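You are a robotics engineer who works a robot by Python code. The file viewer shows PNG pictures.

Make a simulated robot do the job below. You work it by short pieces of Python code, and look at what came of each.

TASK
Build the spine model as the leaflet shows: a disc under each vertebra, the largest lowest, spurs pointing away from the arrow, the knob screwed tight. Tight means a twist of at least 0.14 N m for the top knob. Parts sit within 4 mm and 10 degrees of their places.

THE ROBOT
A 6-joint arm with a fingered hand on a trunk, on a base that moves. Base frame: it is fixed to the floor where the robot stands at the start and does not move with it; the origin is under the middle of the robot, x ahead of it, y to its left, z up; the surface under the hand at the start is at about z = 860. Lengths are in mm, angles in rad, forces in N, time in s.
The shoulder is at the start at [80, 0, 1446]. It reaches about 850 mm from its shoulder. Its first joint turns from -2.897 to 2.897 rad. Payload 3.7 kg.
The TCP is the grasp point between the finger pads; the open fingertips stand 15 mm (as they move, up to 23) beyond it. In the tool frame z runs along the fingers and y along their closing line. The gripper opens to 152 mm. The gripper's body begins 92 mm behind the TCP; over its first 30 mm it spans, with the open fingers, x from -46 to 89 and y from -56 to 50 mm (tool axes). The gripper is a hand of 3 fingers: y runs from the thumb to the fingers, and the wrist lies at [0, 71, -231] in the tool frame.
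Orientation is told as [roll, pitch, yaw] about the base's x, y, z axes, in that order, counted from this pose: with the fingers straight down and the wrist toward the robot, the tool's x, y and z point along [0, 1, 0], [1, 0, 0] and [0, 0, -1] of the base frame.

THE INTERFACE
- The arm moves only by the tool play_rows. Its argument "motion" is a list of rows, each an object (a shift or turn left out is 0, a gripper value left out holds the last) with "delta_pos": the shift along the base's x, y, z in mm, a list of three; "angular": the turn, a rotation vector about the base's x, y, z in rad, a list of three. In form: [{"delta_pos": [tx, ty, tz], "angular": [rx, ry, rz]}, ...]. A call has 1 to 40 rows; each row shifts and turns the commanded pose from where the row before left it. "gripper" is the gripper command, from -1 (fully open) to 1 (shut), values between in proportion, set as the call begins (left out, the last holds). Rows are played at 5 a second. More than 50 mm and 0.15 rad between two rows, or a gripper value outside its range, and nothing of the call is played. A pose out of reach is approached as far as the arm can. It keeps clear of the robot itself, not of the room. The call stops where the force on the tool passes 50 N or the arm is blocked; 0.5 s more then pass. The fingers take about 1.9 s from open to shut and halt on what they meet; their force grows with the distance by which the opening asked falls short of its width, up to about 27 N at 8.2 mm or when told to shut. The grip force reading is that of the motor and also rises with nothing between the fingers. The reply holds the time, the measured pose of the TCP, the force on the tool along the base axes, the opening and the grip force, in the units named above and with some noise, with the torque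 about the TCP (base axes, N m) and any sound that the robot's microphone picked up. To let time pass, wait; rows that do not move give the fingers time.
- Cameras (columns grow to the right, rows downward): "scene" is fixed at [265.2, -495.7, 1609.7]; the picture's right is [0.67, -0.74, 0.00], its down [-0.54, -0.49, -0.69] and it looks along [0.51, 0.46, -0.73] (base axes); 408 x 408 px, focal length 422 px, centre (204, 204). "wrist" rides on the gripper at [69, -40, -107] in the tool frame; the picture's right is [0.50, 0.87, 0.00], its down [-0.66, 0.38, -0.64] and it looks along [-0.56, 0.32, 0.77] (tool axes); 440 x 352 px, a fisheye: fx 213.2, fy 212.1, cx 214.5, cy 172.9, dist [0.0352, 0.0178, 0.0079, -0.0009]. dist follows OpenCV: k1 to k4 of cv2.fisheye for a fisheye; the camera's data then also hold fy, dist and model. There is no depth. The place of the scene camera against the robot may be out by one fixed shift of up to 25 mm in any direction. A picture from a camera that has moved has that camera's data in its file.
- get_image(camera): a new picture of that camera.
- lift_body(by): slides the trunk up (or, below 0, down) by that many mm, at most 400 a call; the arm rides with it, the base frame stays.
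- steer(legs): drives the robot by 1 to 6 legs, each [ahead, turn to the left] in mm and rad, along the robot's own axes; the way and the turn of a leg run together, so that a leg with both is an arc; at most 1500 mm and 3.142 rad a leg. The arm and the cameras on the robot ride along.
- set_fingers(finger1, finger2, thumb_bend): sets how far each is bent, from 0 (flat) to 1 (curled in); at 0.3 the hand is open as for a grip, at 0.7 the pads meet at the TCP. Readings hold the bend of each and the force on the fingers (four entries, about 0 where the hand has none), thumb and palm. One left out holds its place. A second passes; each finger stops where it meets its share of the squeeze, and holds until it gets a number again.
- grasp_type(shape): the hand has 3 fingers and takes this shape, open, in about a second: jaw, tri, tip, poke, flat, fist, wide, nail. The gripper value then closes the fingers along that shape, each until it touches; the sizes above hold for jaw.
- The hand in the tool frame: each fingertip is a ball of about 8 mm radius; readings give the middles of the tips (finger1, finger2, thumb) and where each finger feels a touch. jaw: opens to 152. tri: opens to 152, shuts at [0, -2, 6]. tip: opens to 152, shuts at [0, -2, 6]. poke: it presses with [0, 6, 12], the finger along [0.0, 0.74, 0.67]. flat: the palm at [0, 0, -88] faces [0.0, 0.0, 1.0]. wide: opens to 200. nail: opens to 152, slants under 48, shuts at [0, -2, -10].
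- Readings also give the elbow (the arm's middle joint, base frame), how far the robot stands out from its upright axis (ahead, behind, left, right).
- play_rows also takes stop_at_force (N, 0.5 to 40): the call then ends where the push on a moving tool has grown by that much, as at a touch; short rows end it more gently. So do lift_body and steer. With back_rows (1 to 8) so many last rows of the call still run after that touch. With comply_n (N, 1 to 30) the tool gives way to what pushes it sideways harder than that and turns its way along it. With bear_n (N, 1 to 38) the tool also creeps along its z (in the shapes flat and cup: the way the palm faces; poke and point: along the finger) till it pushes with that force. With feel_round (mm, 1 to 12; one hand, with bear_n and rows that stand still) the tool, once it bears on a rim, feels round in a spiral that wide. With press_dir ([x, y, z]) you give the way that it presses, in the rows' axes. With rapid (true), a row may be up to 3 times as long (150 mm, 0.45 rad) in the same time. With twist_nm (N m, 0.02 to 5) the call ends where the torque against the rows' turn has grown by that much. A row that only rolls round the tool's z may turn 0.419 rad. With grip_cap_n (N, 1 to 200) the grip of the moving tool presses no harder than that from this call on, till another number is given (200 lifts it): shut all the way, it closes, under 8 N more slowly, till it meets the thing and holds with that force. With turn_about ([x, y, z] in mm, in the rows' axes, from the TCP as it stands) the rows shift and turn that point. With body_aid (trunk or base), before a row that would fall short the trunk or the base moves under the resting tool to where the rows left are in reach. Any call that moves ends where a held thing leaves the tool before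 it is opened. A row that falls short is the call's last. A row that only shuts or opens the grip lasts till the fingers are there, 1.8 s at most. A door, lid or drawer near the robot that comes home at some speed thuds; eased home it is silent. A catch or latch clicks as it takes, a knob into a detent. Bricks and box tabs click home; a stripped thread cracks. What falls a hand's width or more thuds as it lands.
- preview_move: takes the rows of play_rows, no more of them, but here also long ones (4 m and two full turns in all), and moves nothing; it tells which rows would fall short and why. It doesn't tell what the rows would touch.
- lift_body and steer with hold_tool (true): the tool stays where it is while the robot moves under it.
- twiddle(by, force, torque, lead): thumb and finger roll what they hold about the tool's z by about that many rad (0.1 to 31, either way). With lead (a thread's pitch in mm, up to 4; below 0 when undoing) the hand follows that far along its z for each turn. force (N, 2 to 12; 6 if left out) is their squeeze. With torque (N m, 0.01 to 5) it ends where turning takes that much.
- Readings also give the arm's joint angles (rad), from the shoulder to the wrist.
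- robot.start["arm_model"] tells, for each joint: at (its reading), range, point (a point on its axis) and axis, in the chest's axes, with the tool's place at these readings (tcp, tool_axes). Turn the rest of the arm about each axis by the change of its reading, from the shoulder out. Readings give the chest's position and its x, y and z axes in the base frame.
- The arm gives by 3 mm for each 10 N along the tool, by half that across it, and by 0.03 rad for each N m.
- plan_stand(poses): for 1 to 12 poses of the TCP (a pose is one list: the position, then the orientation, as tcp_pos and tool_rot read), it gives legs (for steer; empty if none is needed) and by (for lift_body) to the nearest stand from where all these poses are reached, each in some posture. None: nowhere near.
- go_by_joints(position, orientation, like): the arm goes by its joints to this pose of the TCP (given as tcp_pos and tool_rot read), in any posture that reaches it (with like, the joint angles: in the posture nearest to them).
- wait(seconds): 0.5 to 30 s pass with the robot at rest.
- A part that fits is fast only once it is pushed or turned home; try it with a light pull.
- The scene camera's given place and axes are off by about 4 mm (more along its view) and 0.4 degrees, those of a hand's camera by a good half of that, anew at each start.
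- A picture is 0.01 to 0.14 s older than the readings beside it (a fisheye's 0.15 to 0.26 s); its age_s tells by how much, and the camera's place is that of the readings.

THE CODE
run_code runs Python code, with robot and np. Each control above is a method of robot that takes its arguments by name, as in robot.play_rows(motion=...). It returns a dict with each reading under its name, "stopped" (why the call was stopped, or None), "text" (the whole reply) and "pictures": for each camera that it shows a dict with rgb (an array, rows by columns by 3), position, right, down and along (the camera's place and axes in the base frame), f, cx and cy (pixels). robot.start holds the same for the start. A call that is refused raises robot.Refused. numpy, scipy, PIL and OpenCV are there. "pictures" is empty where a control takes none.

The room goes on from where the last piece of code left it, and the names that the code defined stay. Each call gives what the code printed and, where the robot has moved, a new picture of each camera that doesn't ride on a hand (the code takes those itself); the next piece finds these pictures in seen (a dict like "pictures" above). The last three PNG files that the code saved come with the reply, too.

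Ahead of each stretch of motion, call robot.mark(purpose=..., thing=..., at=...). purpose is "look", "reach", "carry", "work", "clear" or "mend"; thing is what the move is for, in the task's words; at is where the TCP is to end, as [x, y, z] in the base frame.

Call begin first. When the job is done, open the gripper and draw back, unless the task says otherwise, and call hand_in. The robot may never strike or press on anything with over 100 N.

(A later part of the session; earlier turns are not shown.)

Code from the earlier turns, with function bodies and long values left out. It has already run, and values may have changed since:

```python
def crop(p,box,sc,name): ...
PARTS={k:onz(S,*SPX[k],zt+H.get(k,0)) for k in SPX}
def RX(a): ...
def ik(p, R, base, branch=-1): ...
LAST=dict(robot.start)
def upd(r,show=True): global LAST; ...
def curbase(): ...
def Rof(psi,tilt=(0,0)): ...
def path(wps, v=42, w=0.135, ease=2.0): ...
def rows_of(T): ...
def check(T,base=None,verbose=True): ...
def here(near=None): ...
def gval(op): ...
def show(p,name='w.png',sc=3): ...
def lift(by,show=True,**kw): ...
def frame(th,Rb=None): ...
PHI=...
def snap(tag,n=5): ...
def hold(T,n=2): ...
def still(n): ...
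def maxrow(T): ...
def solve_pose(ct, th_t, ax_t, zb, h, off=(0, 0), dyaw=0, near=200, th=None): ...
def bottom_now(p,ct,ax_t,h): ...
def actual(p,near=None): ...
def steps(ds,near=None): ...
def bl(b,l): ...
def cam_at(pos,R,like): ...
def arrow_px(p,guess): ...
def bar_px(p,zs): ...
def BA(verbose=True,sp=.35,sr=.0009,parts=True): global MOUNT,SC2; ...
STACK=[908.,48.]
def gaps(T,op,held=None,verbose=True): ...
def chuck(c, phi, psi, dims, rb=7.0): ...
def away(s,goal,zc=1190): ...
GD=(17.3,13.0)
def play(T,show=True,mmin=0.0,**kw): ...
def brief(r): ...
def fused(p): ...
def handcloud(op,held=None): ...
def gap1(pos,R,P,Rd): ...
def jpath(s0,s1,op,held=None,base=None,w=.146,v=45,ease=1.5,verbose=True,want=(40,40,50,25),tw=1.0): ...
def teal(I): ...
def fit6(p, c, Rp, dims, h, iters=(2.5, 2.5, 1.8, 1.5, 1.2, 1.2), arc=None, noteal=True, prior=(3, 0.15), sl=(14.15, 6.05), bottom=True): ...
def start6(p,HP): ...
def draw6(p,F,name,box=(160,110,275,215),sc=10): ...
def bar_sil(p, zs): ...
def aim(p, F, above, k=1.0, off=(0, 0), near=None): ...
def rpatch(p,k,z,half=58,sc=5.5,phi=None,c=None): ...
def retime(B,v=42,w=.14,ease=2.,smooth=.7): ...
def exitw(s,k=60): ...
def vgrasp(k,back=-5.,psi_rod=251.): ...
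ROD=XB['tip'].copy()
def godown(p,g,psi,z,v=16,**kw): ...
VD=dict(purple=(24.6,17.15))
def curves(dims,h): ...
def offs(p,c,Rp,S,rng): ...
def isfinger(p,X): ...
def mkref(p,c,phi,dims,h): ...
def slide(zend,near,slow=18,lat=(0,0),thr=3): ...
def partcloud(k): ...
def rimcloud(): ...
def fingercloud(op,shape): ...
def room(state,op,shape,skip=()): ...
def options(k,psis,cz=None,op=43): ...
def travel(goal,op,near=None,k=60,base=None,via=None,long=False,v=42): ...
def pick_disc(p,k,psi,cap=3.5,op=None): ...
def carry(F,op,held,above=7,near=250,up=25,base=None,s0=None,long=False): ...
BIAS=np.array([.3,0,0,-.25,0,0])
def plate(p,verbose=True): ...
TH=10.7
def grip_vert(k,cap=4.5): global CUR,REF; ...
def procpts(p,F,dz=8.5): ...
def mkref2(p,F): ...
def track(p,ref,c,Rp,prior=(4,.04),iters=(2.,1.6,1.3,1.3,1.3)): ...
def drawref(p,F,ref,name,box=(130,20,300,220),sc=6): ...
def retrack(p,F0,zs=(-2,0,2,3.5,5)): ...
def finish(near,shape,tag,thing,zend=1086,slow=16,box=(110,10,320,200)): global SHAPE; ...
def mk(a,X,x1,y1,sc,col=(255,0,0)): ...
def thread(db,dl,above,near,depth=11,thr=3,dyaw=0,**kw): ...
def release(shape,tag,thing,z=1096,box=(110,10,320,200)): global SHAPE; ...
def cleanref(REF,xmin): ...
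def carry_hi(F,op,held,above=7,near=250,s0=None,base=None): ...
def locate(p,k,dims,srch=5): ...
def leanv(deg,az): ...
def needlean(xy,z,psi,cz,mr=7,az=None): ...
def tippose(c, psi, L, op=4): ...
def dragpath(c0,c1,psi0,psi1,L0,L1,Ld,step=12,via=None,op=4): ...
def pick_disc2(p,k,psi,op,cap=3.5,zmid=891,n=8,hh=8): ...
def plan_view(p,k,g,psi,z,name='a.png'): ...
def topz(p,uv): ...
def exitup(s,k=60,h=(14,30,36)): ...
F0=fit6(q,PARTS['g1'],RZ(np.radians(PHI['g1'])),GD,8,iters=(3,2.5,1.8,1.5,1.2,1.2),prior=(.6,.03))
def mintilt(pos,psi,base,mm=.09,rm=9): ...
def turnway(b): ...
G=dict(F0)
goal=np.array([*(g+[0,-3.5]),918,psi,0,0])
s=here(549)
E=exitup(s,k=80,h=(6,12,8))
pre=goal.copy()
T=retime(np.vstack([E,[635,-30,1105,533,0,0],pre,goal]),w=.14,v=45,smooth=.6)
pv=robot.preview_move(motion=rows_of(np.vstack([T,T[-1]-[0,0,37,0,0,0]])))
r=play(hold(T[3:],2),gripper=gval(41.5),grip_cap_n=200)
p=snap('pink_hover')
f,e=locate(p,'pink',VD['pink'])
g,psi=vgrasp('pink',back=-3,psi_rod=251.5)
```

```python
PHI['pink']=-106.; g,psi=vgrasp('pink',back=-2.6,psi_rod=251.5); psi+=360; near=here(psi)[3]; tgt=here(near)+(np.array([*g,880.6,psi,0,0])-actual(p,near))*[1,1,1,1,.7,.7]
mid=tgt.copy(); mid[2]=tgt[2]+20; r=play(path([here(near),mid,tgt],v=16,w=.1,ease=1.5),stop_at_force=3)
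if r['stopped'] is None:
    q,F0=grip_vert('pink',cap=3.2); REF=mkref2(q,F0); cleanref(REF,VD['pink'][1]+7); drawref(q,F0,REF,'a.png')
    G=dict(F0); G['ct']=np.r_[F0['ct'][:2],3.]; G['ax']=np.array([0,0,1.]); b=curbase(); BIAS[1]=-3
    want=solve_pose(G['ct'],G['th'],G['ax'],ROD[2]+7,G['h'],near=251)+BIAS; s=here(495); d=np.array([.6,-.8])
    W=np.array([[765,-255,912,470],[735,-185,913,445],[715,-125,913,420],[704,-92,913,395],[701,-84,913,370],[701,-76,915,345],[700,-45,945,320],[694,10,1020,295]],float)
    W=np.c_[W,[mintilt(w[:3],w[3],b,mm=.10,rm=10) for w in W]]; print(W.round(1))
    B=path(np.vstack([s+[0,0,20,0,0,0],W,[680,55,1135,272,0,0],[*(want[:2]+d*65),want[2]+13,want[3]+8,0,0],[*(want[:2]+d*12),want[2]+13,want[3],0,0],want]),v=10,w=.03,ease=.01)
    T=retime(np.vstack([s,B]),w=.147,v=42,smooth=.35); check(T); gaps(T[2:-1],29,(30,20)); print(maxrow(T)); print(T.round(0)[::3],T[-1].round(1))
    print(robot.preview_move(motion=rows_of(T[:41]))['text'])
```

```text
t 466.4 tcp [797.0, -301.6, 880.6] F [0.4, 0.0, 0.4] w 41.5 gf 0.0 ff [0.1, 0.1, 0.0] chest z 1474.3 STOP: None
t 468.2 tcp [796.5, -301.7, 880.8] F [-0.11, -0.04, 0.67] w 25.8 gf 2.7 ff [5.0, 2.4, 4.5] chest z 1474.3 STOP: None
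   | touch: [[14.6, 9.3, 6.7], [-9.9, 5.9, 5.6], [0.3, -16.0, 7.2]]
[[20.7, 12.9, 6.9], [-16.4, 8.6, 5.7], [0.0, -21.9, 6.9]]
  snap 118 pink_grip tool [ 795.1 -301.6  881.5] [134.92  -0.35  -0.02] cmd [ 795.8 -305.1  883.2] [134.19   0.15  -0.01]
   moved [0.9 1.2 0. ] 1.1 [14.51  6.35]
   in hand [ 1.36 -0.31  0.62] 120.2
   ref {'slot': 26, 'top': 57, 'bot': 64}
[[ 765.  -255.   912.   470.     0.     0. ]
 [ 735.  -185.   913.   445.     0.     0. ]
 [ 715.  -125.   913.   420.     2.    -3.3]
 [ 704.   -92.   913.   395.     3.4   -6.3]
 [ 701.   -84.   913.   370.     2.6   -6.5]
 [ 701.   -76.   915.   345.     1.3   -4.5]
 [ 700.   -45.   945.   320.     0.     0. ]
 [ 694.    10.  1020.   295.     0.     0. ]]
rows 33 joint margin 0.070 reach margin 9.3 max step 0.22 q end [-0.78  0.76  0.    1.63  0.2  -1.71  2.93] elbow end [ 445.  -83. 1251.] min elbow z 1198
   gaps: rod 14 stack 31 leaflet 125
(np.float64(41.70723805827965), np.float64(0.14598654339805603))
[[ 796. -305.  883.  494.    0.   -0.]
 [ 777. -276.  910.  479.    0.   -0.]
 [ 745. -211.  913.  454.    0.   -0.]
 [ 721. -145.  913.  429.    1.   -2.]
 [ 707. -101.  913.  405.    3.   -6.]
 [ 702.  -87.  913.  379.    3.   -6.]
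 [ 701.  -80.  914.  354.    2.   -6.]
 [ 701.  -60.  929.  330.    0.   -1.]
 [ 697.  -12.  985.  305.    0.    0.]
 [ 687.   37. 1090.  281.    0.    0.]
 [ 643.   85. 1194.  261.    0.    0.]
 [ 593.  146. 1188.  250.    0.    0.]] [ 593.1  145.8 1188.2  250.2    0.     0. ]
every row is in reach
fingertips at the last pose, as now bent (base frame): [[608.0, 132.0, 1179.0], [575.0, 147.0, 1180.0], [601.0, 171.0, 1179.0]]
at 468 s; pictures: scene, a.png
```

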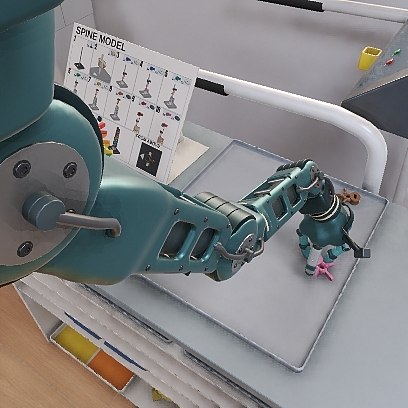

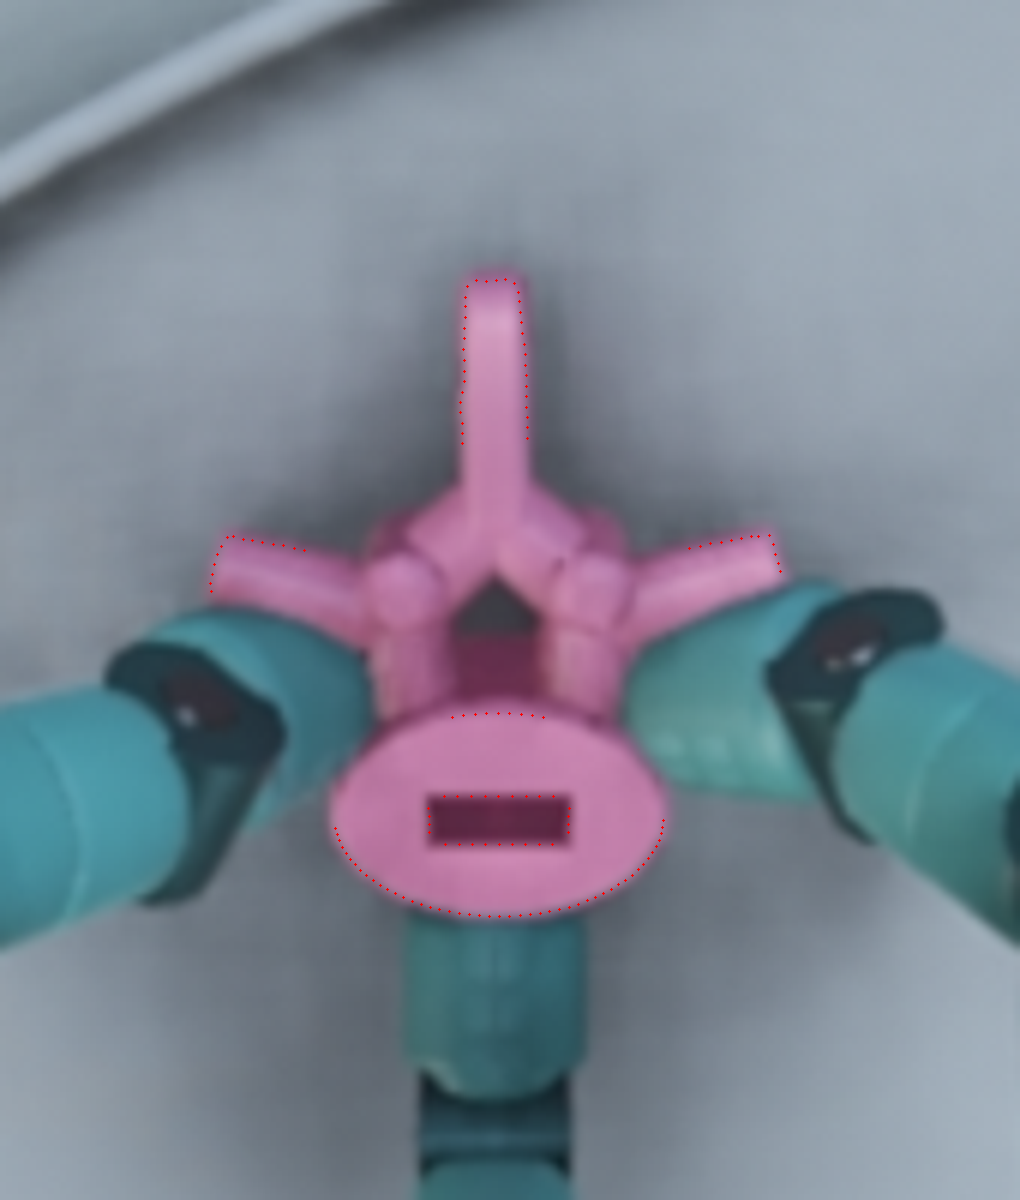

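```python
robot.mark(purpose='carry',thing='pink vertebra',at=[float(T[-1,0]),float(T[-1,1]),1125])
r=play(hold(T,3))
p=snap('pink_over'); F=retrack(p,F0,zs=(-1,.6,2,3.5,5,7)); drawref(p,F,REF,'b.png'); bottom_now(p,F['ct'],F['ax'],F['h']); bottom_now(p,F0['ct'],F0['ax'],F['h']); plate(p)
```

```text
t 475.9 tcp [592.9, 150.6, 1187.1] F [0.11, -0.07, -0.06] w 25.5 gf 3.2 ff [4.3, 2.6, 3.5] chest z 1474.3 STOP: None
   | touch: [[14.7, 8.6, 7.3], [-10.1, 7.0, 6.1], [-0.1, -16.0, 6.6]]
  snap 119 pink_over tool [ 592.1  150.8 1187. ] [250.71   0.39  -0.07] cmd [ 593.1  145.8 1188.2] [250.23   0.     0.  ]
   start z 0.6 off 0.52
   track ct [ 2.74 -0.42 -0.58] lean [-2.   0.1] th 120.2 {'slot': (26, 0.72), 'top': (57, 0.67), 'bot': (64, 0.69)}
   underside: back 0.46 left 1.85 above tip 9.4 | bore leans back -1.63 left 1.30 deg
   underside: back -0.38 left 2.16 above tip 8.2 | bore leans back -0.19 left 0.26 deg
   plate back -2.88 left -0.12 turn 0.06 grow -0.16 [28, 13, 17, 26]
at 476 s; pictures: scene, b.png
```

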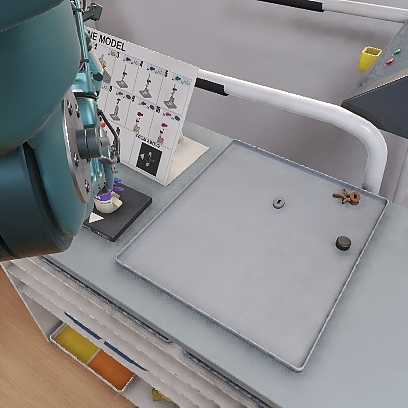

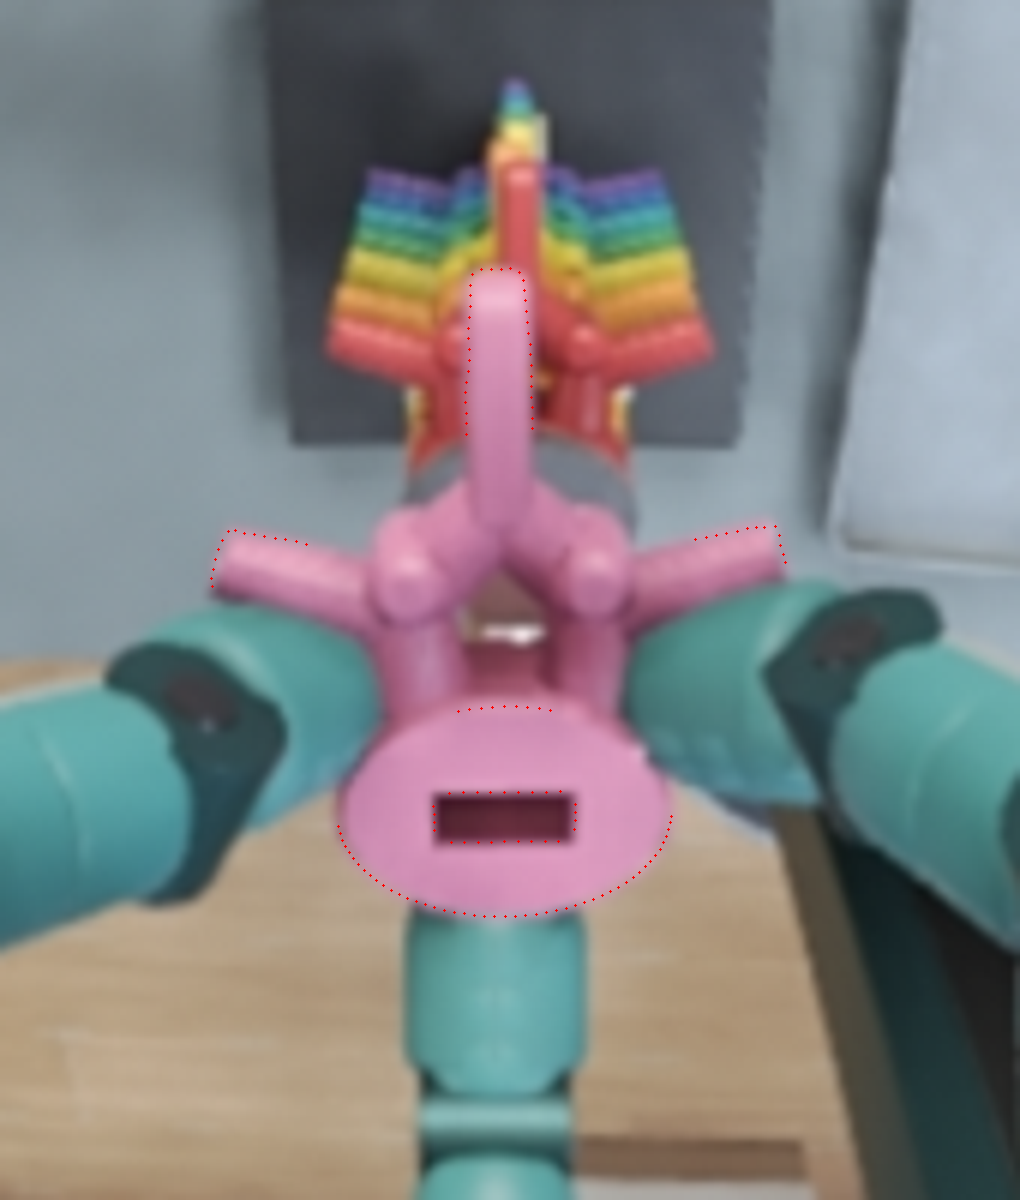

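```python
r=thread(.5,-1.6,8.8,250,dyaw=-.1)
p=snap('pink_in'); F2=retrack(p,F,zs=(-1,.6,2,3.5)); drawref(p,F2,REF,'b.png'); bottom_now(p,F2['ct'],F2['ax'],F2['h']); plate(p)
```

```text
t 478.6 tcp [592.4, 149.0, 1166.1] F [-0.52, 0.1, 0.05] w 25.6 gf 3.5 ff [4.0, 2.7, 3.4] chest z 1474.3 STOP: None
   | touch: [[14.9, 7.9, 6.6], [-10.1, 6.4, 6.0], [0.4, -16.6, 6.4]]
  snap 120 pink_in tool [ 592.9  148.8 1165.9] [250.7    0.34  -0.06] cmd [ 593.9  144.3 1167.2] [250.13   0.     0.  ]
   start z -1 off 0.18
   track ct [ 2.61 -0.31 -0.57] lean [-2.5  0.3] th 120.4 {'slot': (26, 0.74), 'top': (57, 0.66), 'bot': (64, 0.71)}
   underside: back 0.53 left -0.26 above tip -11.7 | bore leans back -2.23 left 1.31 deg
   plate back -2.75 left -0.00 turn -0.08 grow -0.30 [28, 13, 21, 26]
at 479 s; pictures: scene, b.png
```

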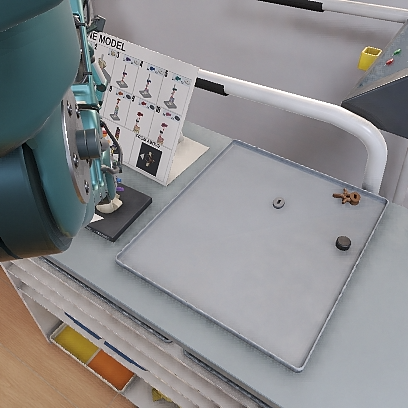

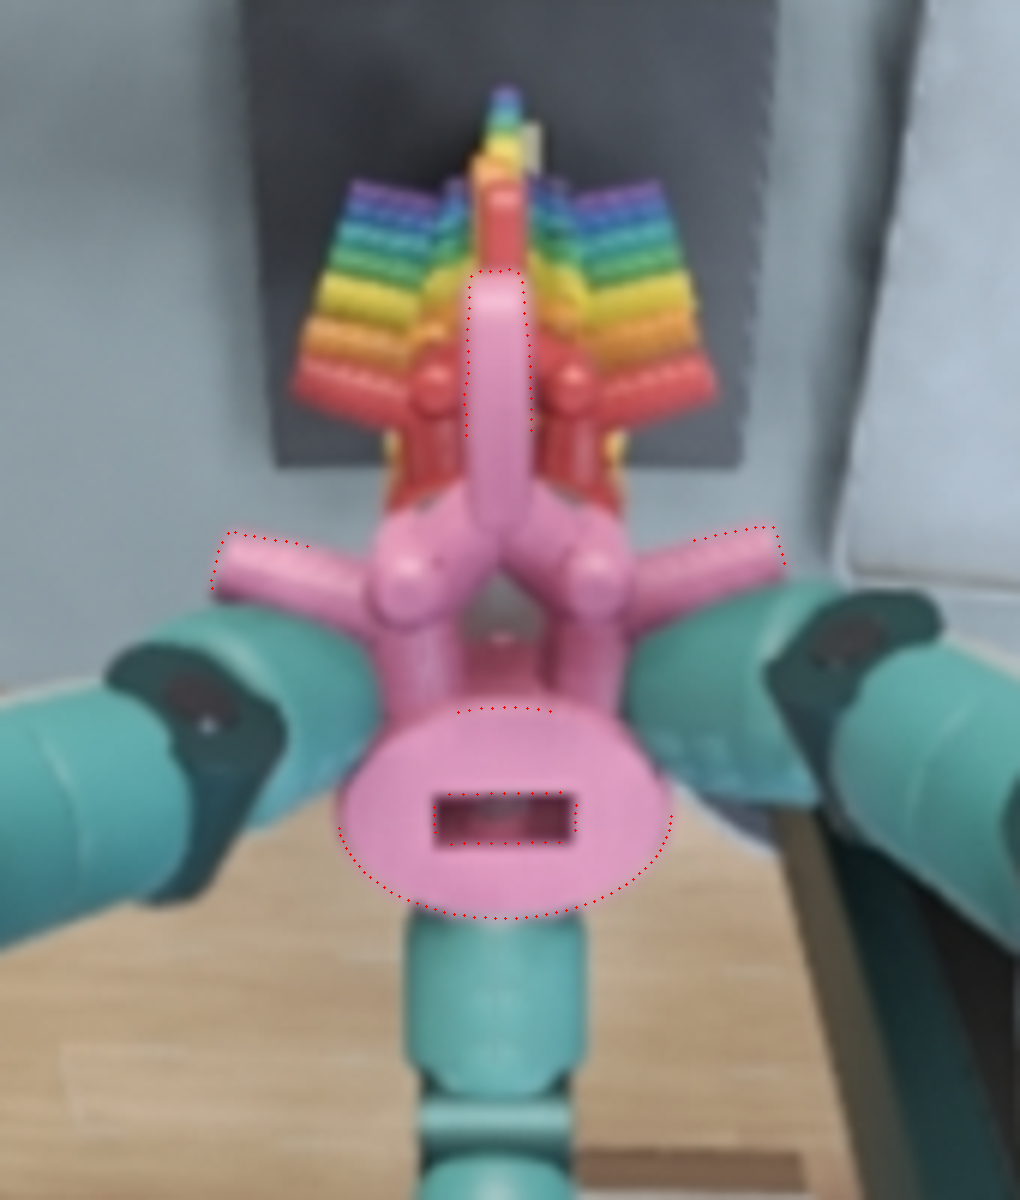

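```python
r=slide(1127,250,slow=18,lat=(-.2,0))
if r['stopped'] is None:
    robot.mark(purpose='clear',thing='pink vertebra',at=[650,85,1175])
    r=play(still(1),gripper=gval(62),grip_cap_n=200); print(r['fingertips'])
    p=snap('pink_rel'); crop(p,(110,20,320,220),5,'b.png'); STACK[0]=1127
b=curbase()
for cz in (1160,1190,1220): print(cz,needlean(PARTS['brown'][:2],895,197,cz))
for cz in (1280,1240,1200): print(cz); options('g3',(204,210),cz,op=35)
```

```text
t 480.1 tcp [592.8, 148.5, 1148.7] F [-1.2, 1.2, 1.0] w 25.6 gf 3.0 ff [4.7, 3.0, 4.4] chest z 1474.3 STOP: None
   | touch: [[15.1, 8.5, 6.8], [-10.1, 7.1, 6.0], [1.0, -16.0, 6.8]]
t 481.4 tcp [593.2, 148.2, 1125.6] F [-1.7, 1.3, 0.9] w 24.8 gf 3.0 ff [4.4, 2.7, 4.5] chest z 1474.4 STOP: None
   | touch: [[14.2, 8.4, 7.5], [-10.3, 6.0, 5.9], [1.6, -15.6, 7.1]]
t 483.1 tcp [593.5, 147.7, 1125.4] F [-1.1, 0.2, 0.22] w 68.0 gf 4.0 ff [0.1, 0.0, 0.1] chest z 1474.3 STOP: None
[[38.4, 21.2, 5.2], [-34.4, 20.4, 6.5], [0.1, -44.5, 5.8]]
  snap 121 pink_rel tool [ 592.6  147.9 1125.3] [250.69   0.42  -0.07] cmd [ 593.7  144.3 1127. ] [250.13   0.     0.  ]
1160 (np.float64(20.0), np.float64(0.34), 1070)
1190 (np.float64(21.5), np.float64(0.39), 1083)
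1220 (np.float64(24.0), np.float64(0.48), 1093)
1280
204 rod yaw 290 r 22.3 margin 0.10 0.07 reach 24 {}
210 rod yaw 296 r 22.3 margin 0.23 0.19 reach 23 {}
1240
204 rod yaw 290 r 22.3 margin 0.07 0.05 reach 36 {}
210 rod yaw 296 r 22.3 margin 0.20 0.17 reach 34 {}
1200
204 rod yaw 290 r 22.3 margin 0.06 0.04 reach 44 {}
210 rod yaw 296 r 22.3 margin 0.17 0.14 reach 43 {}
at 483 s; pictures: scene, b.png
```

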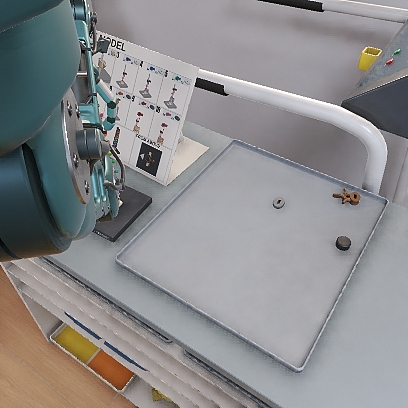

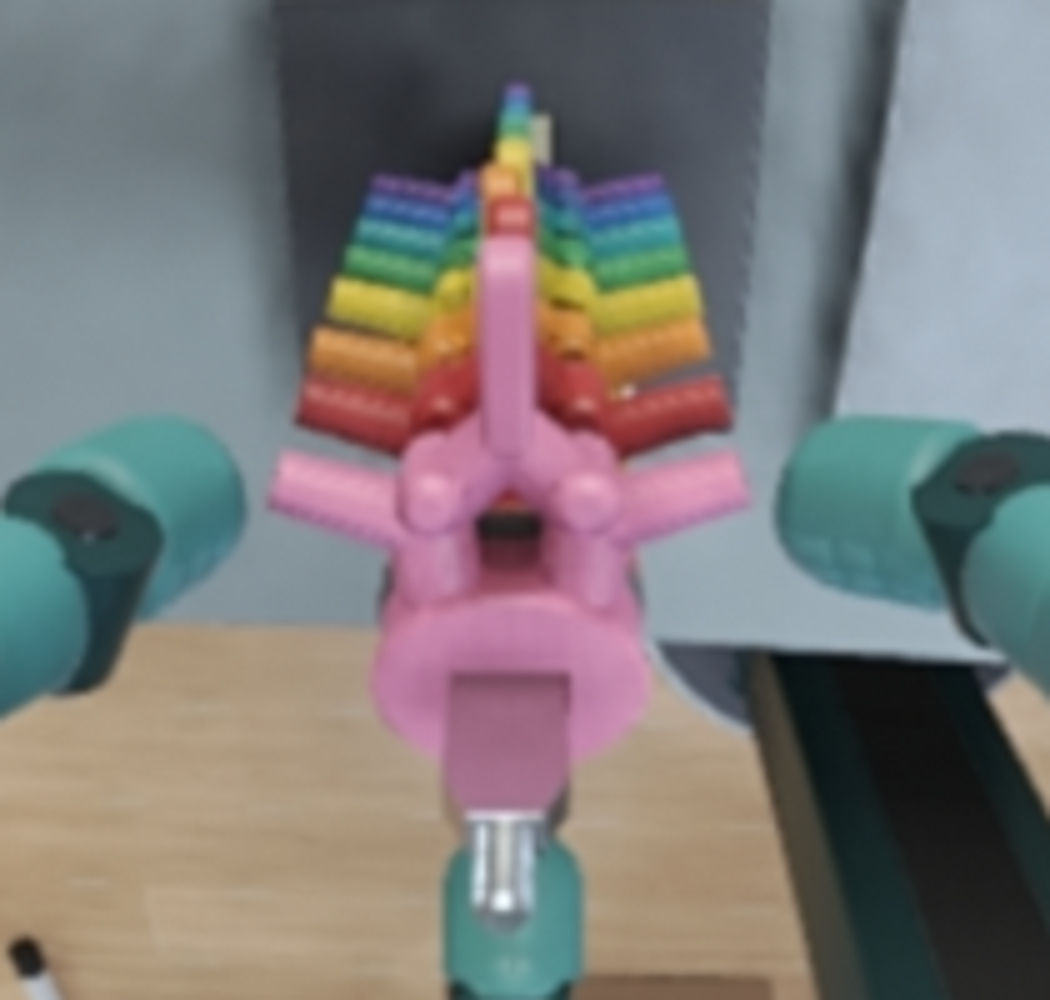

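```python
print('pink top',topz(p,(110+510/5-.5,20+674/5-.5)),'shoulder',topz(p,(110+506/5-.5,20+813/5-.5)))
b=curbase()
for cz in (1250,1270): print(cz,needlean(PARTS['brown'][:2],895,196,cz))
for ps_ in (340,356):
    print('psi',ps_)
    for y in (-40,-100,-160,-220):
        print(y,[ '%d:%.2f/%.2f/%d'%(x,ik([x,y,880],Rof(ps_),b)[0][5]+2.01,ik([x,y,912],Rof(ps_),b)[0][5]+2.01,ik([x,y,880],Rof(ps_),b)[2]) for x in range(620,741,20)])
```

```text
pink top [ 597.05735256  148.96826031 1127.1823522 ] shoulder [ 597.0503479   149.00533144 1151.54874047]
1250 (np.float64(27.5), np.float64(0.52), 1102)
1270 (np.float64(32.0), np.float64(0.52), 1103)
psi 340
-40 ['620:0.21/0.07/21', '640:0.29/0.11/7', '660:0.42/0.19/-6', '680:0.40/0.36/-20', '700:0.38/0.34/-35', '720:0.36/0.32/-50', '740:0.34/0.30/-65']
-100 ['620:0.07/-0.06/42', '640:0.11/-0.02/27', '660:0.19/0.02/13', '680:0.38/0.10/-1', '700:0.36/0.26/-16', '720:0.34/0.30/-32', '740:0.32/0.28/-48']
-160 ['620:-0.04/-0.16/56', '640:0.00/-0.13/42', '660:0.06/-0.08/27', '680:0.15/-0.03/11', '700:0.33/0.06/-3', '720:0.31/0.27/-19', '740:0.30/0.26/-35']
-220 ['620:-0.11/-0.23/65', '640:-0.07/-0.20/50', '660:-0.02/-0.16/34', '680:0.05/-0.10/19', '700:0.19/-0.03/3', '720:0.29/0.10/-12', '740:0.27/0.23/-28']
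psi 356
-40 ['620:0.16/-0.01/11', '640:0.34/0.06/-2', '660:0.32/0.21/-16', '680:0.30/0.26/-30', '700:0.28/0.24/-45', '720:0.26/0.22/-60', '740:0.25/0.21/-75']
-100 ['620:0.00/-0.14/33', '640:0.06/-0.09/19', '660:0.18/-0.03/4', '680:0.30/0.08/-10', '700:0.27/0.23/-25', '720:0.26/0.22/-40', '740:0.24/0.20/-56']
-160 ['620:-0.10/-0.23/49', '640:-0.05/-0.19/35', '660:0.02/-0.14/20', '680:0.15/-0.07/4', '700:0.27/0.05/-10', '720:0.25/0.21/-26', '740:0.23/0.19/-42']
-220 ['620:-0.16/-0.29/60', '640:-0.12/-0.25/45', '660:-0.05/-0.20/29', '680:0.03/-0.14/14', '700:0.26/-0.05/-1', '720:0.24/0.14/-17', '740:0.22/0.18/-33']
at 483 s; pictures: none, as the robot has not moved
```

```python
for ps_ in (340,356):
    print('psi',ps_)
    for y in (-100,-160,-220):
        print(y,[ '%d:%.1f/%.1f'%(x,np.linalg.norm(mintilt(np.array([x,y,880.]),ps_,b,.07,8)),np.linalg.norm(mintilt(np.array([x,y,910.]),ps_,b,.07,8))) for x in range(650,721,10)])
for cz,ls in ((1250,28),(1270,32.5)):
    D=dragpath(PARTS['brown'],[672,-150],196,213,ls,2,190,step=15,via=[850,-255]); bb=(*b[:3],cz); check(D,bb)
    print(np.array([(lambda o:[t[0],o[1],o[2],o[3][0],o[3][2],o[0][5],o[0][3]])(ik(t[:3],Rof(t[3],t[4:6]),bb)) for t in D[::3]]).round(2).T)
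```

```text
psi 340
-100 ['650:0.0/8.0', '660:0.0/5.0', '670:0.6/1.0', '680:2.6/0.0', '690:4.6/0.0', '700:6.7/2.0', '710:8.8/4.1', '720:10.9/6.2']
-160 ['650:6.1/20.2', '660:2.3/19.6', '670:0.0/19.2', '680:0.0/12.2', '690:1.0/3.8', '700:3.1/0.2', '710:5.2/0.6', '720:7.3/2.7']
-220 ['650:16.7/24.4', '660:13.4/23.9', '670:5.3/23.4', '680:1.8/29.7', '690:0.0/23.8', '700:1.1/16.6', '710:3.2/6.8', '720:5.3/0.8']
psi 356
-100 ['650:0.0/21.8', '660:0.9/15.5', '670:2.8/7.1', '680:4.8/0.3', '690:6.8/2.2', '700:8.8/4.2', '710:10.9/6.3', '720:13.0/8.3']
-160 ['650:13.9/25.5', '660:4.3/36.6', '670:0.1/31.8', '680:0.8/26.2', '690:2.8/19.5', '700:4.8/10.4', '710:6.9/2.4', '720:9.0/4.4']
-220 ['650:30.4/27.8', '660:24.6/27.5', '670:17.4/10.6', '680:6.2/39.7', '690:0.3/34.6', '700:2.4/28.6', '710:4.4/21.1', '720:6.5/10.5']
rows 28 joint margin 0.036 reach margin 10.9 max step 0.11 q end [-0.15  0.33  0.    2.14  0.19 -1.76  2.97] elbow end [ 424. -248.  938.] min elbow z 938
[[1017.41  987.42  943.48  900.94  859.94  820.24  781.25  743.45  706.94  674.69]
 [   0.57    0.4     0.3     0.25    0.22    0.2     0.17    0.13    0.09    0.04]
 [  10.86   30.69   57.92   82.16  103.37  127.72  163.48  196.57  225.88  248.36]
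 [ 591.04  573.06  554.94  541.69  531.29  517.16  492.    467.93  445.16  425.81]
 [1091.49 1060.91 1035.85 1020.04 1008.89  995.42  974.98  959.1   947.01  938.83]
 [  -0.53   -0.73   -0.98   -1.18   -1.37   -1.52   -1.6    -1.67   -1.72   -1.75]
 [   0.62    0.88    1.12    1.3     1.43    1.57    1.75    1.91    2.04    2.14]]
rows 28 joint margin 0.050 reach margin 11.2 max step 0.12 q end [-0.15  0.29  0.    2.11  0.19 -1.68  2.95] elbow end [ 412. -252.  953.] min elbow z 953
[[1017.02  987.07  943.22  900.77  859.87  820.24  781.25  743.45  706.94  674.69]
 [   0.59    0.5     0.35    0.28    0.24    0.21    0.19    0.15    0.1     0.05]
 [  11.19   31.29   58.05   80.86   99.78  121.98  157.28  189.88  218.68  240.72]
 [ 580.33  561.16  543.38  531.61  523.25  510.15  483.41  457.85  433.77  413.52]
 [1092.65 1064.19 1042.23 1029.4  1021.02 1009.26  988.77  973.    961.13  953.2 ]
 [  -0.44   -0.64   -0.89   -1.11   -1.31   -1.46   -1.54   -1.61   -1.65   -1.68]
 [   0.62    0.89    1.13    1.29    1.41    1.54    1.72    1.88    2.01    2.1 ]]
at 483 s; pictures: none, as the robot has not moved
```

```python
STACK[0]=1127; PARTS['g3']=PARTS['g3']+[0,.8,0]
r=upd(robot.grasp_type(shape='nail')); SHAPE='nail'
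g,rr=chuck(PARTS['g3'],PHI['g3'],207,GD,rb=7.5); dz=1285-LAST['chest position'][2]; goal=np.array([*(g+[0,-3.5]),903-dz,207,0,0]); s=here(250)
E=exitup(s,h=(20,42,44)); E[-1,3]-=3
T=retime(np.vstack([E,goal]),w=.14,v=44,smooth=.6); check(T); gaps(T[:7],145); gaps(T[3:],35)
pv=robot.preview_move(motion=rows_of(np.vstack([T,T[-1]-[0,0,41,0,0,0]]))); print(pv['text']); assert 'every row' in pv['text']
robot.mark(purpose='reach',thing='grey disc',at=[*g.round(1),863])
r=play(T[:4]); r=play(T[3:],gripper=gval(36),grip_cap_n=200)
r=lift(dz); upd(robot.wait(seconds=.5)); print(LAST['fingertips'])
p=snap('g3_hover'); f,e=locate(p,'g3',GD); show(p,'w.png',2.5)
```

```text
t 484.0 tcp [593.4, 148.2, 1125.7] F [1.1, 0.1, -0.1] w 140.7 gf 0.2 ff [0.1, 0.0, 0.0] chest z 1474.3 STOP: None
rows 12 joint margin 0.101 reach margin 34.7 max step 0.16 q end [-0.07  0.9   0.    0.92  0.19 -1.15  2.86] elbow end [ 572. -231. 1291.] min elbow z 1225
   gaps: rod 51 stack 5 leaflet 119
   gaps: rod 58 stack 44 leaflet 141
every row is in reach
fingertips at the last pose, as now bent (base frame): [[887.0, -225.0, 1043.0], [820.0, -95.0, 1043.0], [964.0, -103.0, 1043.0]]
t 485.4 tcp [641.9, 90.8, 1167.2] F [0.8, -0.2, -0.2] w 151.8 gf 0.2 ff [0.1, 0.1, 0.0] chest z 1474.3 STOP: None
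t 487.9 tcp [890.0, -141.7, 1090.7] F [0.8, -0.6, 0.5] w 42.0 gf 0.1 ff [0.1, 0.1, 0.0] chest z 1474.3 STOP: None
t 490.6 tcp [890.0, -142.2, 901.6] F [-0.6, 1.1, -0.4] w 36.0 gf 0.1 ff [0.0, 0.1, 0.0] chest z 1285.4 STOP: None
t 491.1 tcp [890.5, -140.5, 902.0] F [0.1, 0.19, -0.21] w 36.0 gf 0.0 ff [0.0, 0.1, 0.0] chest z 1285.5 STOP: None
[[21.6, 12.8, -10.6], [-22.9, 13.1, -10.0], [-0.5, -26.1, -9.8]]
  snap 122 g3_hover tool [ 890.  -140.5  901.7] [207.47  -0.01  -0.2 ] cmd [ 891.1 -144.8  903. ] [207.   0.   0.]
   g3 slot [-0.4  0.2  0. ] th 102.9 [14.3  6.3] q 0.96 | ell [-0.6 -0.4  0. ] th 109.6 [17.42 13.45] q 0.61
at 491 s; pictures: scene, w.png
```

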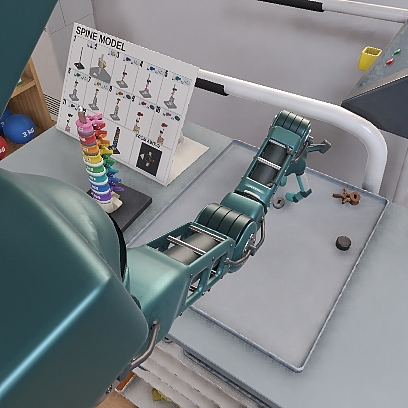

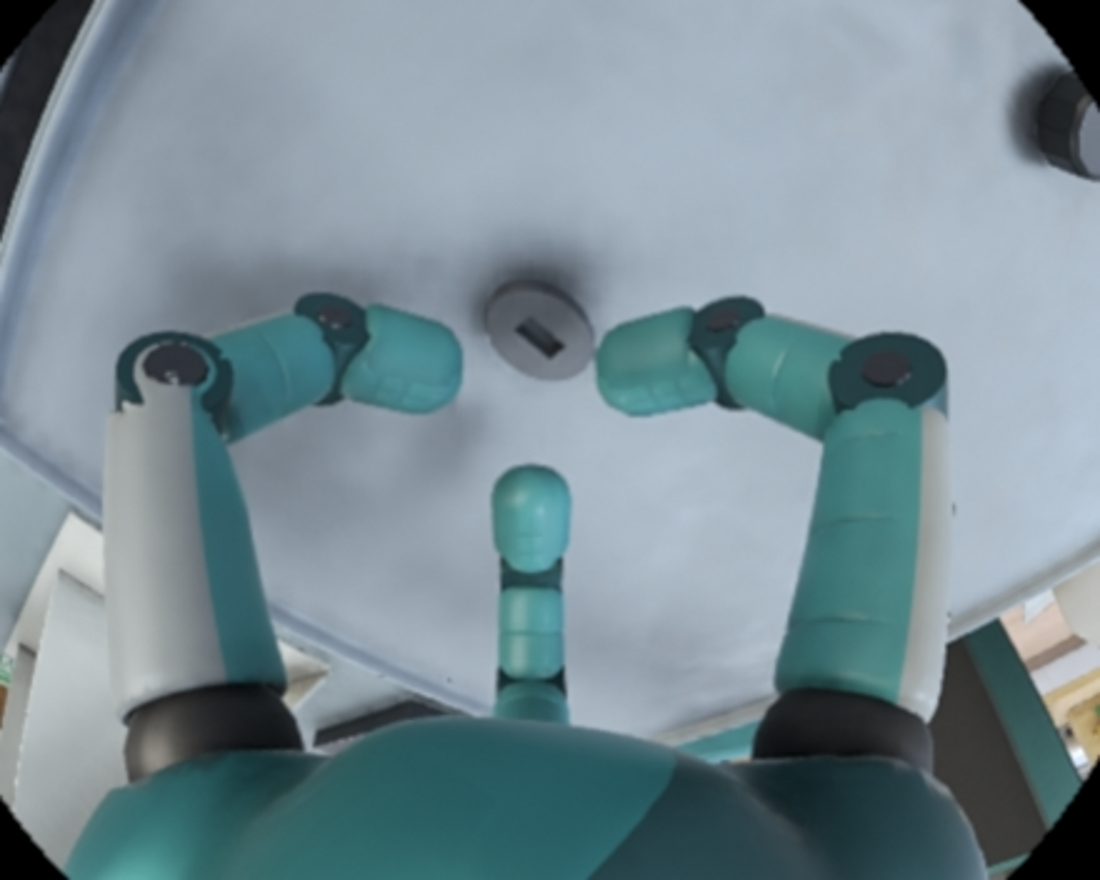

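```python
PARTS['g3']=f['c'].copy(); PHI['g3']=103.5
F0=pick_disc2(p,'g3',207,36,n=0,cap=3.3)
if F0['q']>.6 and np.degrees(np.linalg.norm(F0['ax'][:2]))<3 and 24<LAST['grip_width']<32:
    F0['th']+=180; F0['ax']=np.array([0,0,1.]); dz=1477-LAST['chest position'][2]; BIAS[1]=-4
    robot.mark(purpose='carry',thing='grey disc',at=[592,150,1130])
    r=lift(dz)
    if r['stopped'] is None and r['grip_width']>24:
        T=carry(F0,29,(19,-2),near=260,above=8,up=6); print(T.round(0)); r=play(hold(T,3))
        p=snap('g3_over'); c,Rp=start6(p,F0); F=fit6(p,c,Rp,GD,8,prior=(1,.04)); draw6(p,F,'b.png',(140,70,295,225),7)
        bottom_now(p,F['ct'],F['ax'],8); bottom_now(p,F0['ct'],F0['ax'],8); plate(p); bs,u=bar_sil(p,np.arange(1128,1142,3.)); print(bs.round(2),frame(TH).T@u)
```

```text
t 492.4 tcp [890.8, -141.6, 864.7] F [0.6, 0.3, -0.2] w 36.0 gf 0.0 ff [0.0, 0.1, 0.0] chest z 1285.5 STOP: None
t 493.5 tcp [891.2, -140.3, 864.0] F [-0.05, 0.15, 1.71] w 36.6 gf 0.1 ff [0.5, 1.4, 0.9] chest z 1285.5 STOP: None
   | touch: [[20.7, 13.0, -2.5], [-21.2, 11.7, -1.6], [0.2, -26.4, -1.8]]
[[21.6, 12.8, -10.6], [-22.9, 13.1, -10.0], [-0.5, -26.1, -9.8]]
t 494.7 tcp [891.3, -141.2, 863.2] F [0.03, -0.11, 2.87] w 29.2 gf 3.8 ff [2.5, 4.2, 1.3] chest z 1285.4 STOP: None
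   | touch: [[14.3, 8.9, -11.2], [-16.0, 9.9, -7.4], [-0.5, -16.7, -7.0]]
[[19.0, 11.3, -10.7], [-19.1, 11.1, -10.8], [0.7, -22.3, -10.8]]
  snap 123 g3_grip tool [ 890.3 -140.8  862.7] [207.01   0.03  -0.11] cmd [ 891.7 -145.4  863.5] [206.53   0.01   0.14]
   fit6 ct [ 0.36  2.77 -9.94] lean [-0.4  0.5] th -102.9 q 0.75 sd [0.19 0.17 0.33] [0.5 0.5 0.8]
t 497.7 tcp [889.8, -141.6, 1052.6] F [-0.1, -1.2, -0.6] w 29.0 gf 3.5 ff [1.9, 1.8, 0.9] chest z 1476.0 STOP: None
   | touch: [[13.8, 9.9, -10.3], [-13.1, 9.6, -9.3], [0.5, -15.1, -10.1]]
rows 14 joint margin 0.138 reach margin 23.8 max step 0.14 q end [-0.7   0.81  0.    1.43  0.65 -1.83  2.31] elbow end [ 469.  -88. 1265.] min elbow z 1230
   gaps: rod 15 stack 35 leaflet 119
    [39.027  0.133] max tilt 0
[[ 892. -145. 1055.  207.    0.    0.]
 [ 885. -139. 1059.  208.    0.    0.]
 [ 865. -119. 1063.  214.    0.    0.]
 [ 837.  -92. 1067.  221.    0.    0.]
 [ 809.  -65. 1073.  229.    0.    0.]
 [ 783.  -39. 1082.  236.    0.    0.]
 [ 757.  -14. 1093.  244.    0.    0.]
 [ 732.   11. 1105.  251.    0.    0.]
 [ 708.   34. 1118.  259.    0.    0.]
 [ 685.   57. 1132.  267.    0.    0.]
 [ 663.   78. 1154.  274.    0.    0.]
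 [ 642.   99. 1176.  282.    0.    0.]
 [ 619.  122. 1180.  289.    0.    0.]
 [ 599.  141. 1174.  293.    0.    0.]
 [ 593.  147. 1168.  293.    0.    0.]]
t 501.6 tcp [591.7, 150.3, 1165.3] F [-0.24, 0.08, -0.11] w 29.5 gf 3.8 ff [1.9, 1.7, 0.9] chest z 1476.0 STOP: None
   | touch: [[13.1, 9.5, -10.4], [-12.6, 9.5, -10.1], [0.6, -15.2, -9.3]]
  snap 124 g3_over tool [ 591.7  150.6 1164.9] [293.63   0.32  -0.15] cmd [ 593.   147.  1167.9] [293.34   0.     0.  ]
   fit6 ct [ 0.28  2.34 -9.49] lean [1.5 0.7] th 80.2 q 0.73 sd [0.24 0.18 0.37] [0.6 0.5 0.9]
   underside: back -1.06 left 0.10 above tip 4.6 | bore leans back 1.85 left -0.08 deg
   underside: back -1.12 left -0.26 above tip 5.0 | bore leans back 0.21 left 0.29 deg
   plate back -1.52 left 1.92 turn -0.03 grow -1.51 [23, 15, 13, 6]
[[1128.     -0.16    0.68   28.92]
 [1131.     -0.06    0.46   23.1 ]
 [1134.     -0.05    0.26   20.63]
 [1137.     -0.05    0.03   21.99]
 [1140.     -0.03    0.18   28.7 ]] [ 0.700159   -0.71398695]
at 502 s; pictures: scene, a.png, b.png
```

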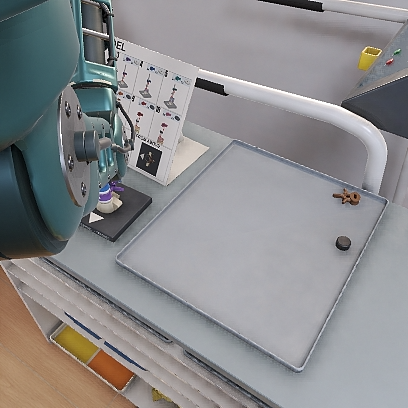

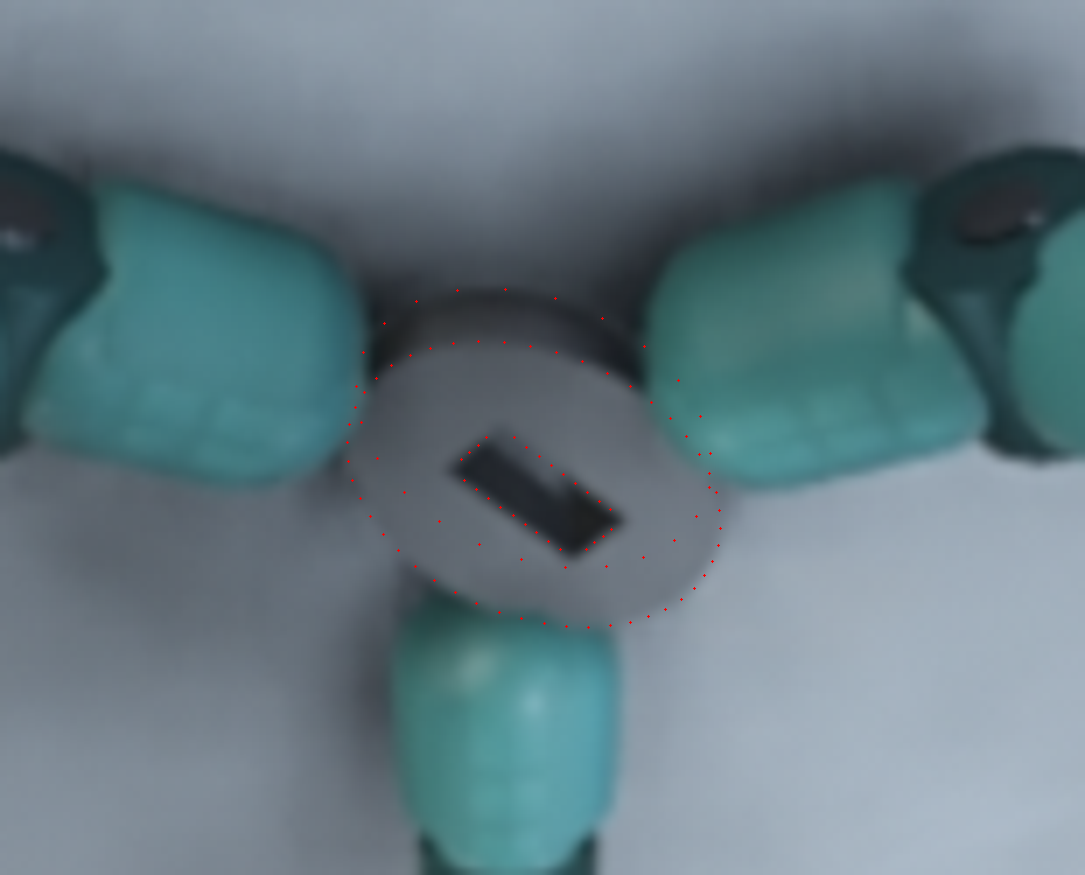

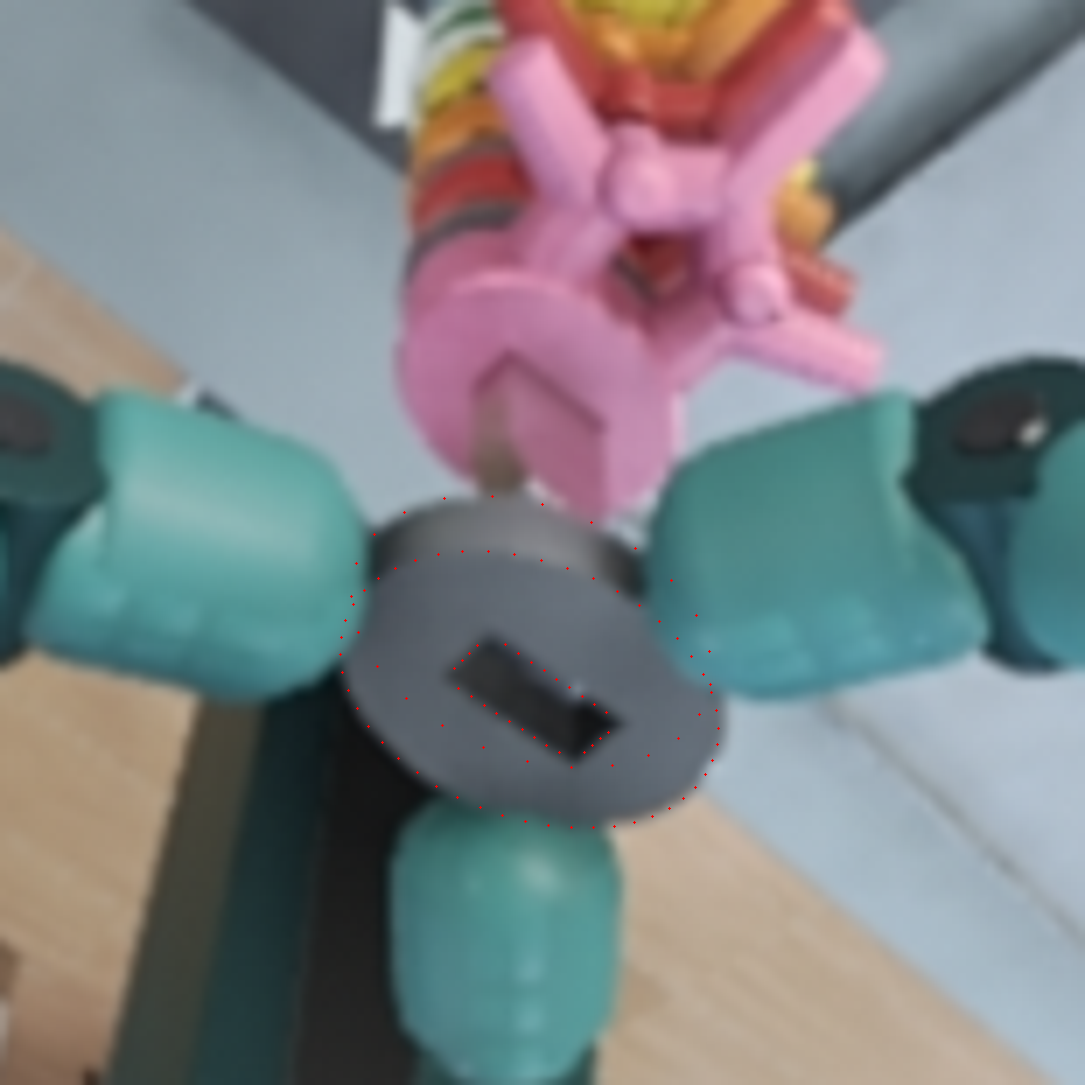

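```python
r=thread(1.25,.2,4.7,293,dyaw=-2.8)
p=snap('g3_in'); G=dict(F); G['c'],G['Rp']=start6(p,F); draw6(p,G,'a.png',(140,90,295,225),7); bottom_now(p,F['ct'],F['ax'],8)
```

```text
t 504.3 tcp [593.3, 151.9, 1147.4] F [-0.01, -0.2, 0.16] w 28.9 gf 3.0 ff [1.8, 1.7, 1.1] chest z 1476.0 STOP: None
   | touch: [[13.0, 9.2, -9.8], [-13.4, 9.1, -8.9], [1.4, -14.7, -9.1]]
  snap 125 g3_in tool [ 593.5  152.3 1148.6] [290.82   0.31  -0.21] cmd [ 594.2  147.5 1151. ] [290.54   0.     0.  ]
   underside: back 0.97 left 1.45 above tip -11.7 | bore leans back 1.89 left -0.18 deg
at 504 s; pictures: scene, a.png
```

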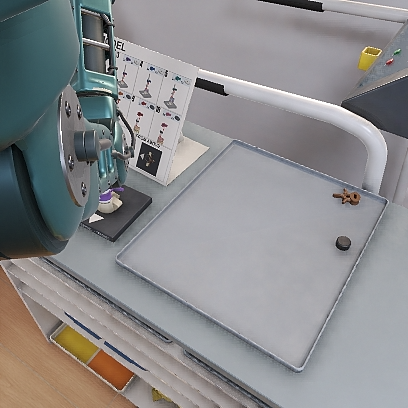

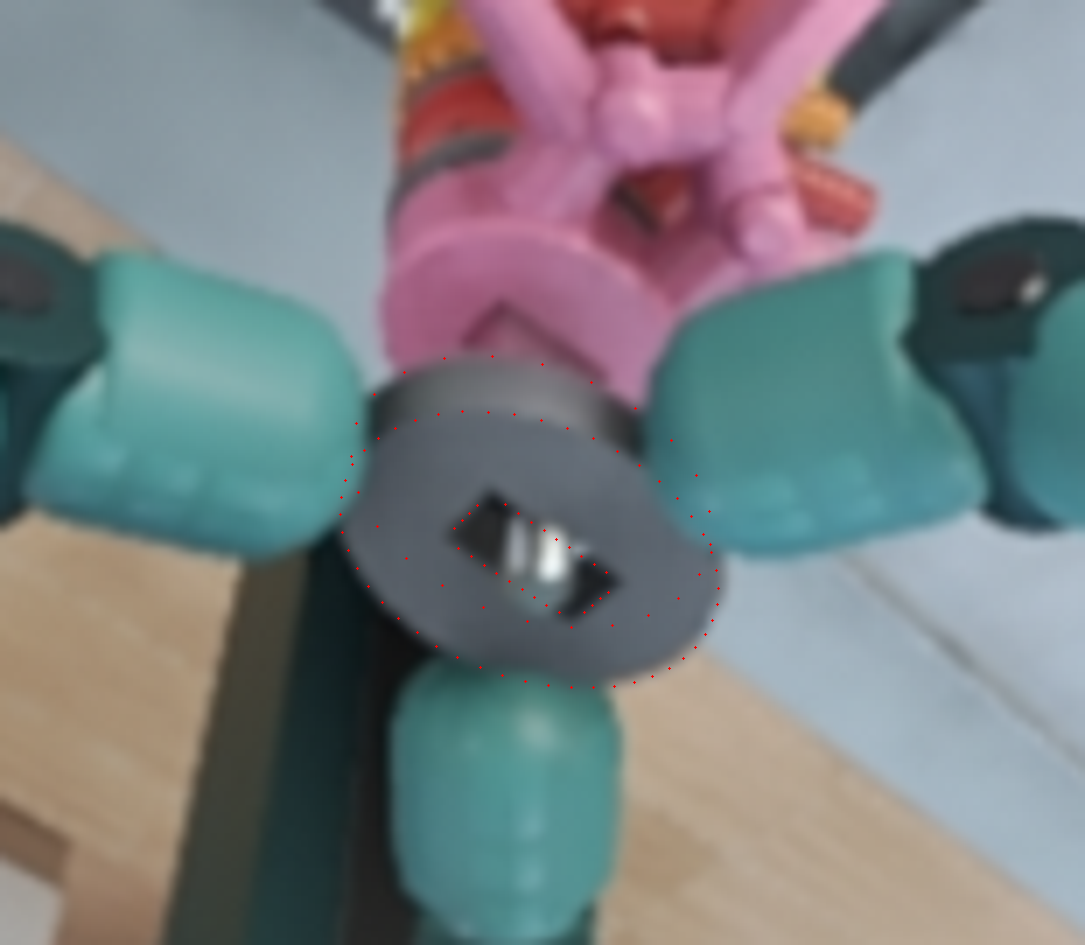

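```python
r=play(steps([[*bl(-.25,-.3),-1.5],[0,0,-2],[0,0,-2.5],[0,0,-3.5],[0,0,-4],[0,0,-3.5]],290),stop_at_force=3)
if r['stopped'] is None:
    robot.mark(purpose='clear',thing='grey disc',at=[594,150,1160])
    r=play(steps([[0,0,0],[0,0,0],[0,0,6],[0,0,12],[0,0,9]],290),gripper=gval(46))
    p=release('jaw','g3_rel','grey disc',z=1190,box=(110,20,320,220)); STACK[0]=1135
```

```text
t 505.5 tcp [593.1, 150.7, 1146.9] F [0.2, 0.6, -0.7] w 29.4 gf 3.1 ff [1.8, 1.5, 1.0] chest z 1476.0 STOP: stopped in row 3: the force on the tool changed by as much as was asked; the commanded pose now lies on the row's line, as far along as the tool got
   | touch: [[12.8, 8.6, -10.3], [-13.1, 8.4, -9.5], [0.2, -15.5, -11.5]]
at 506 s; pictures: scene
```

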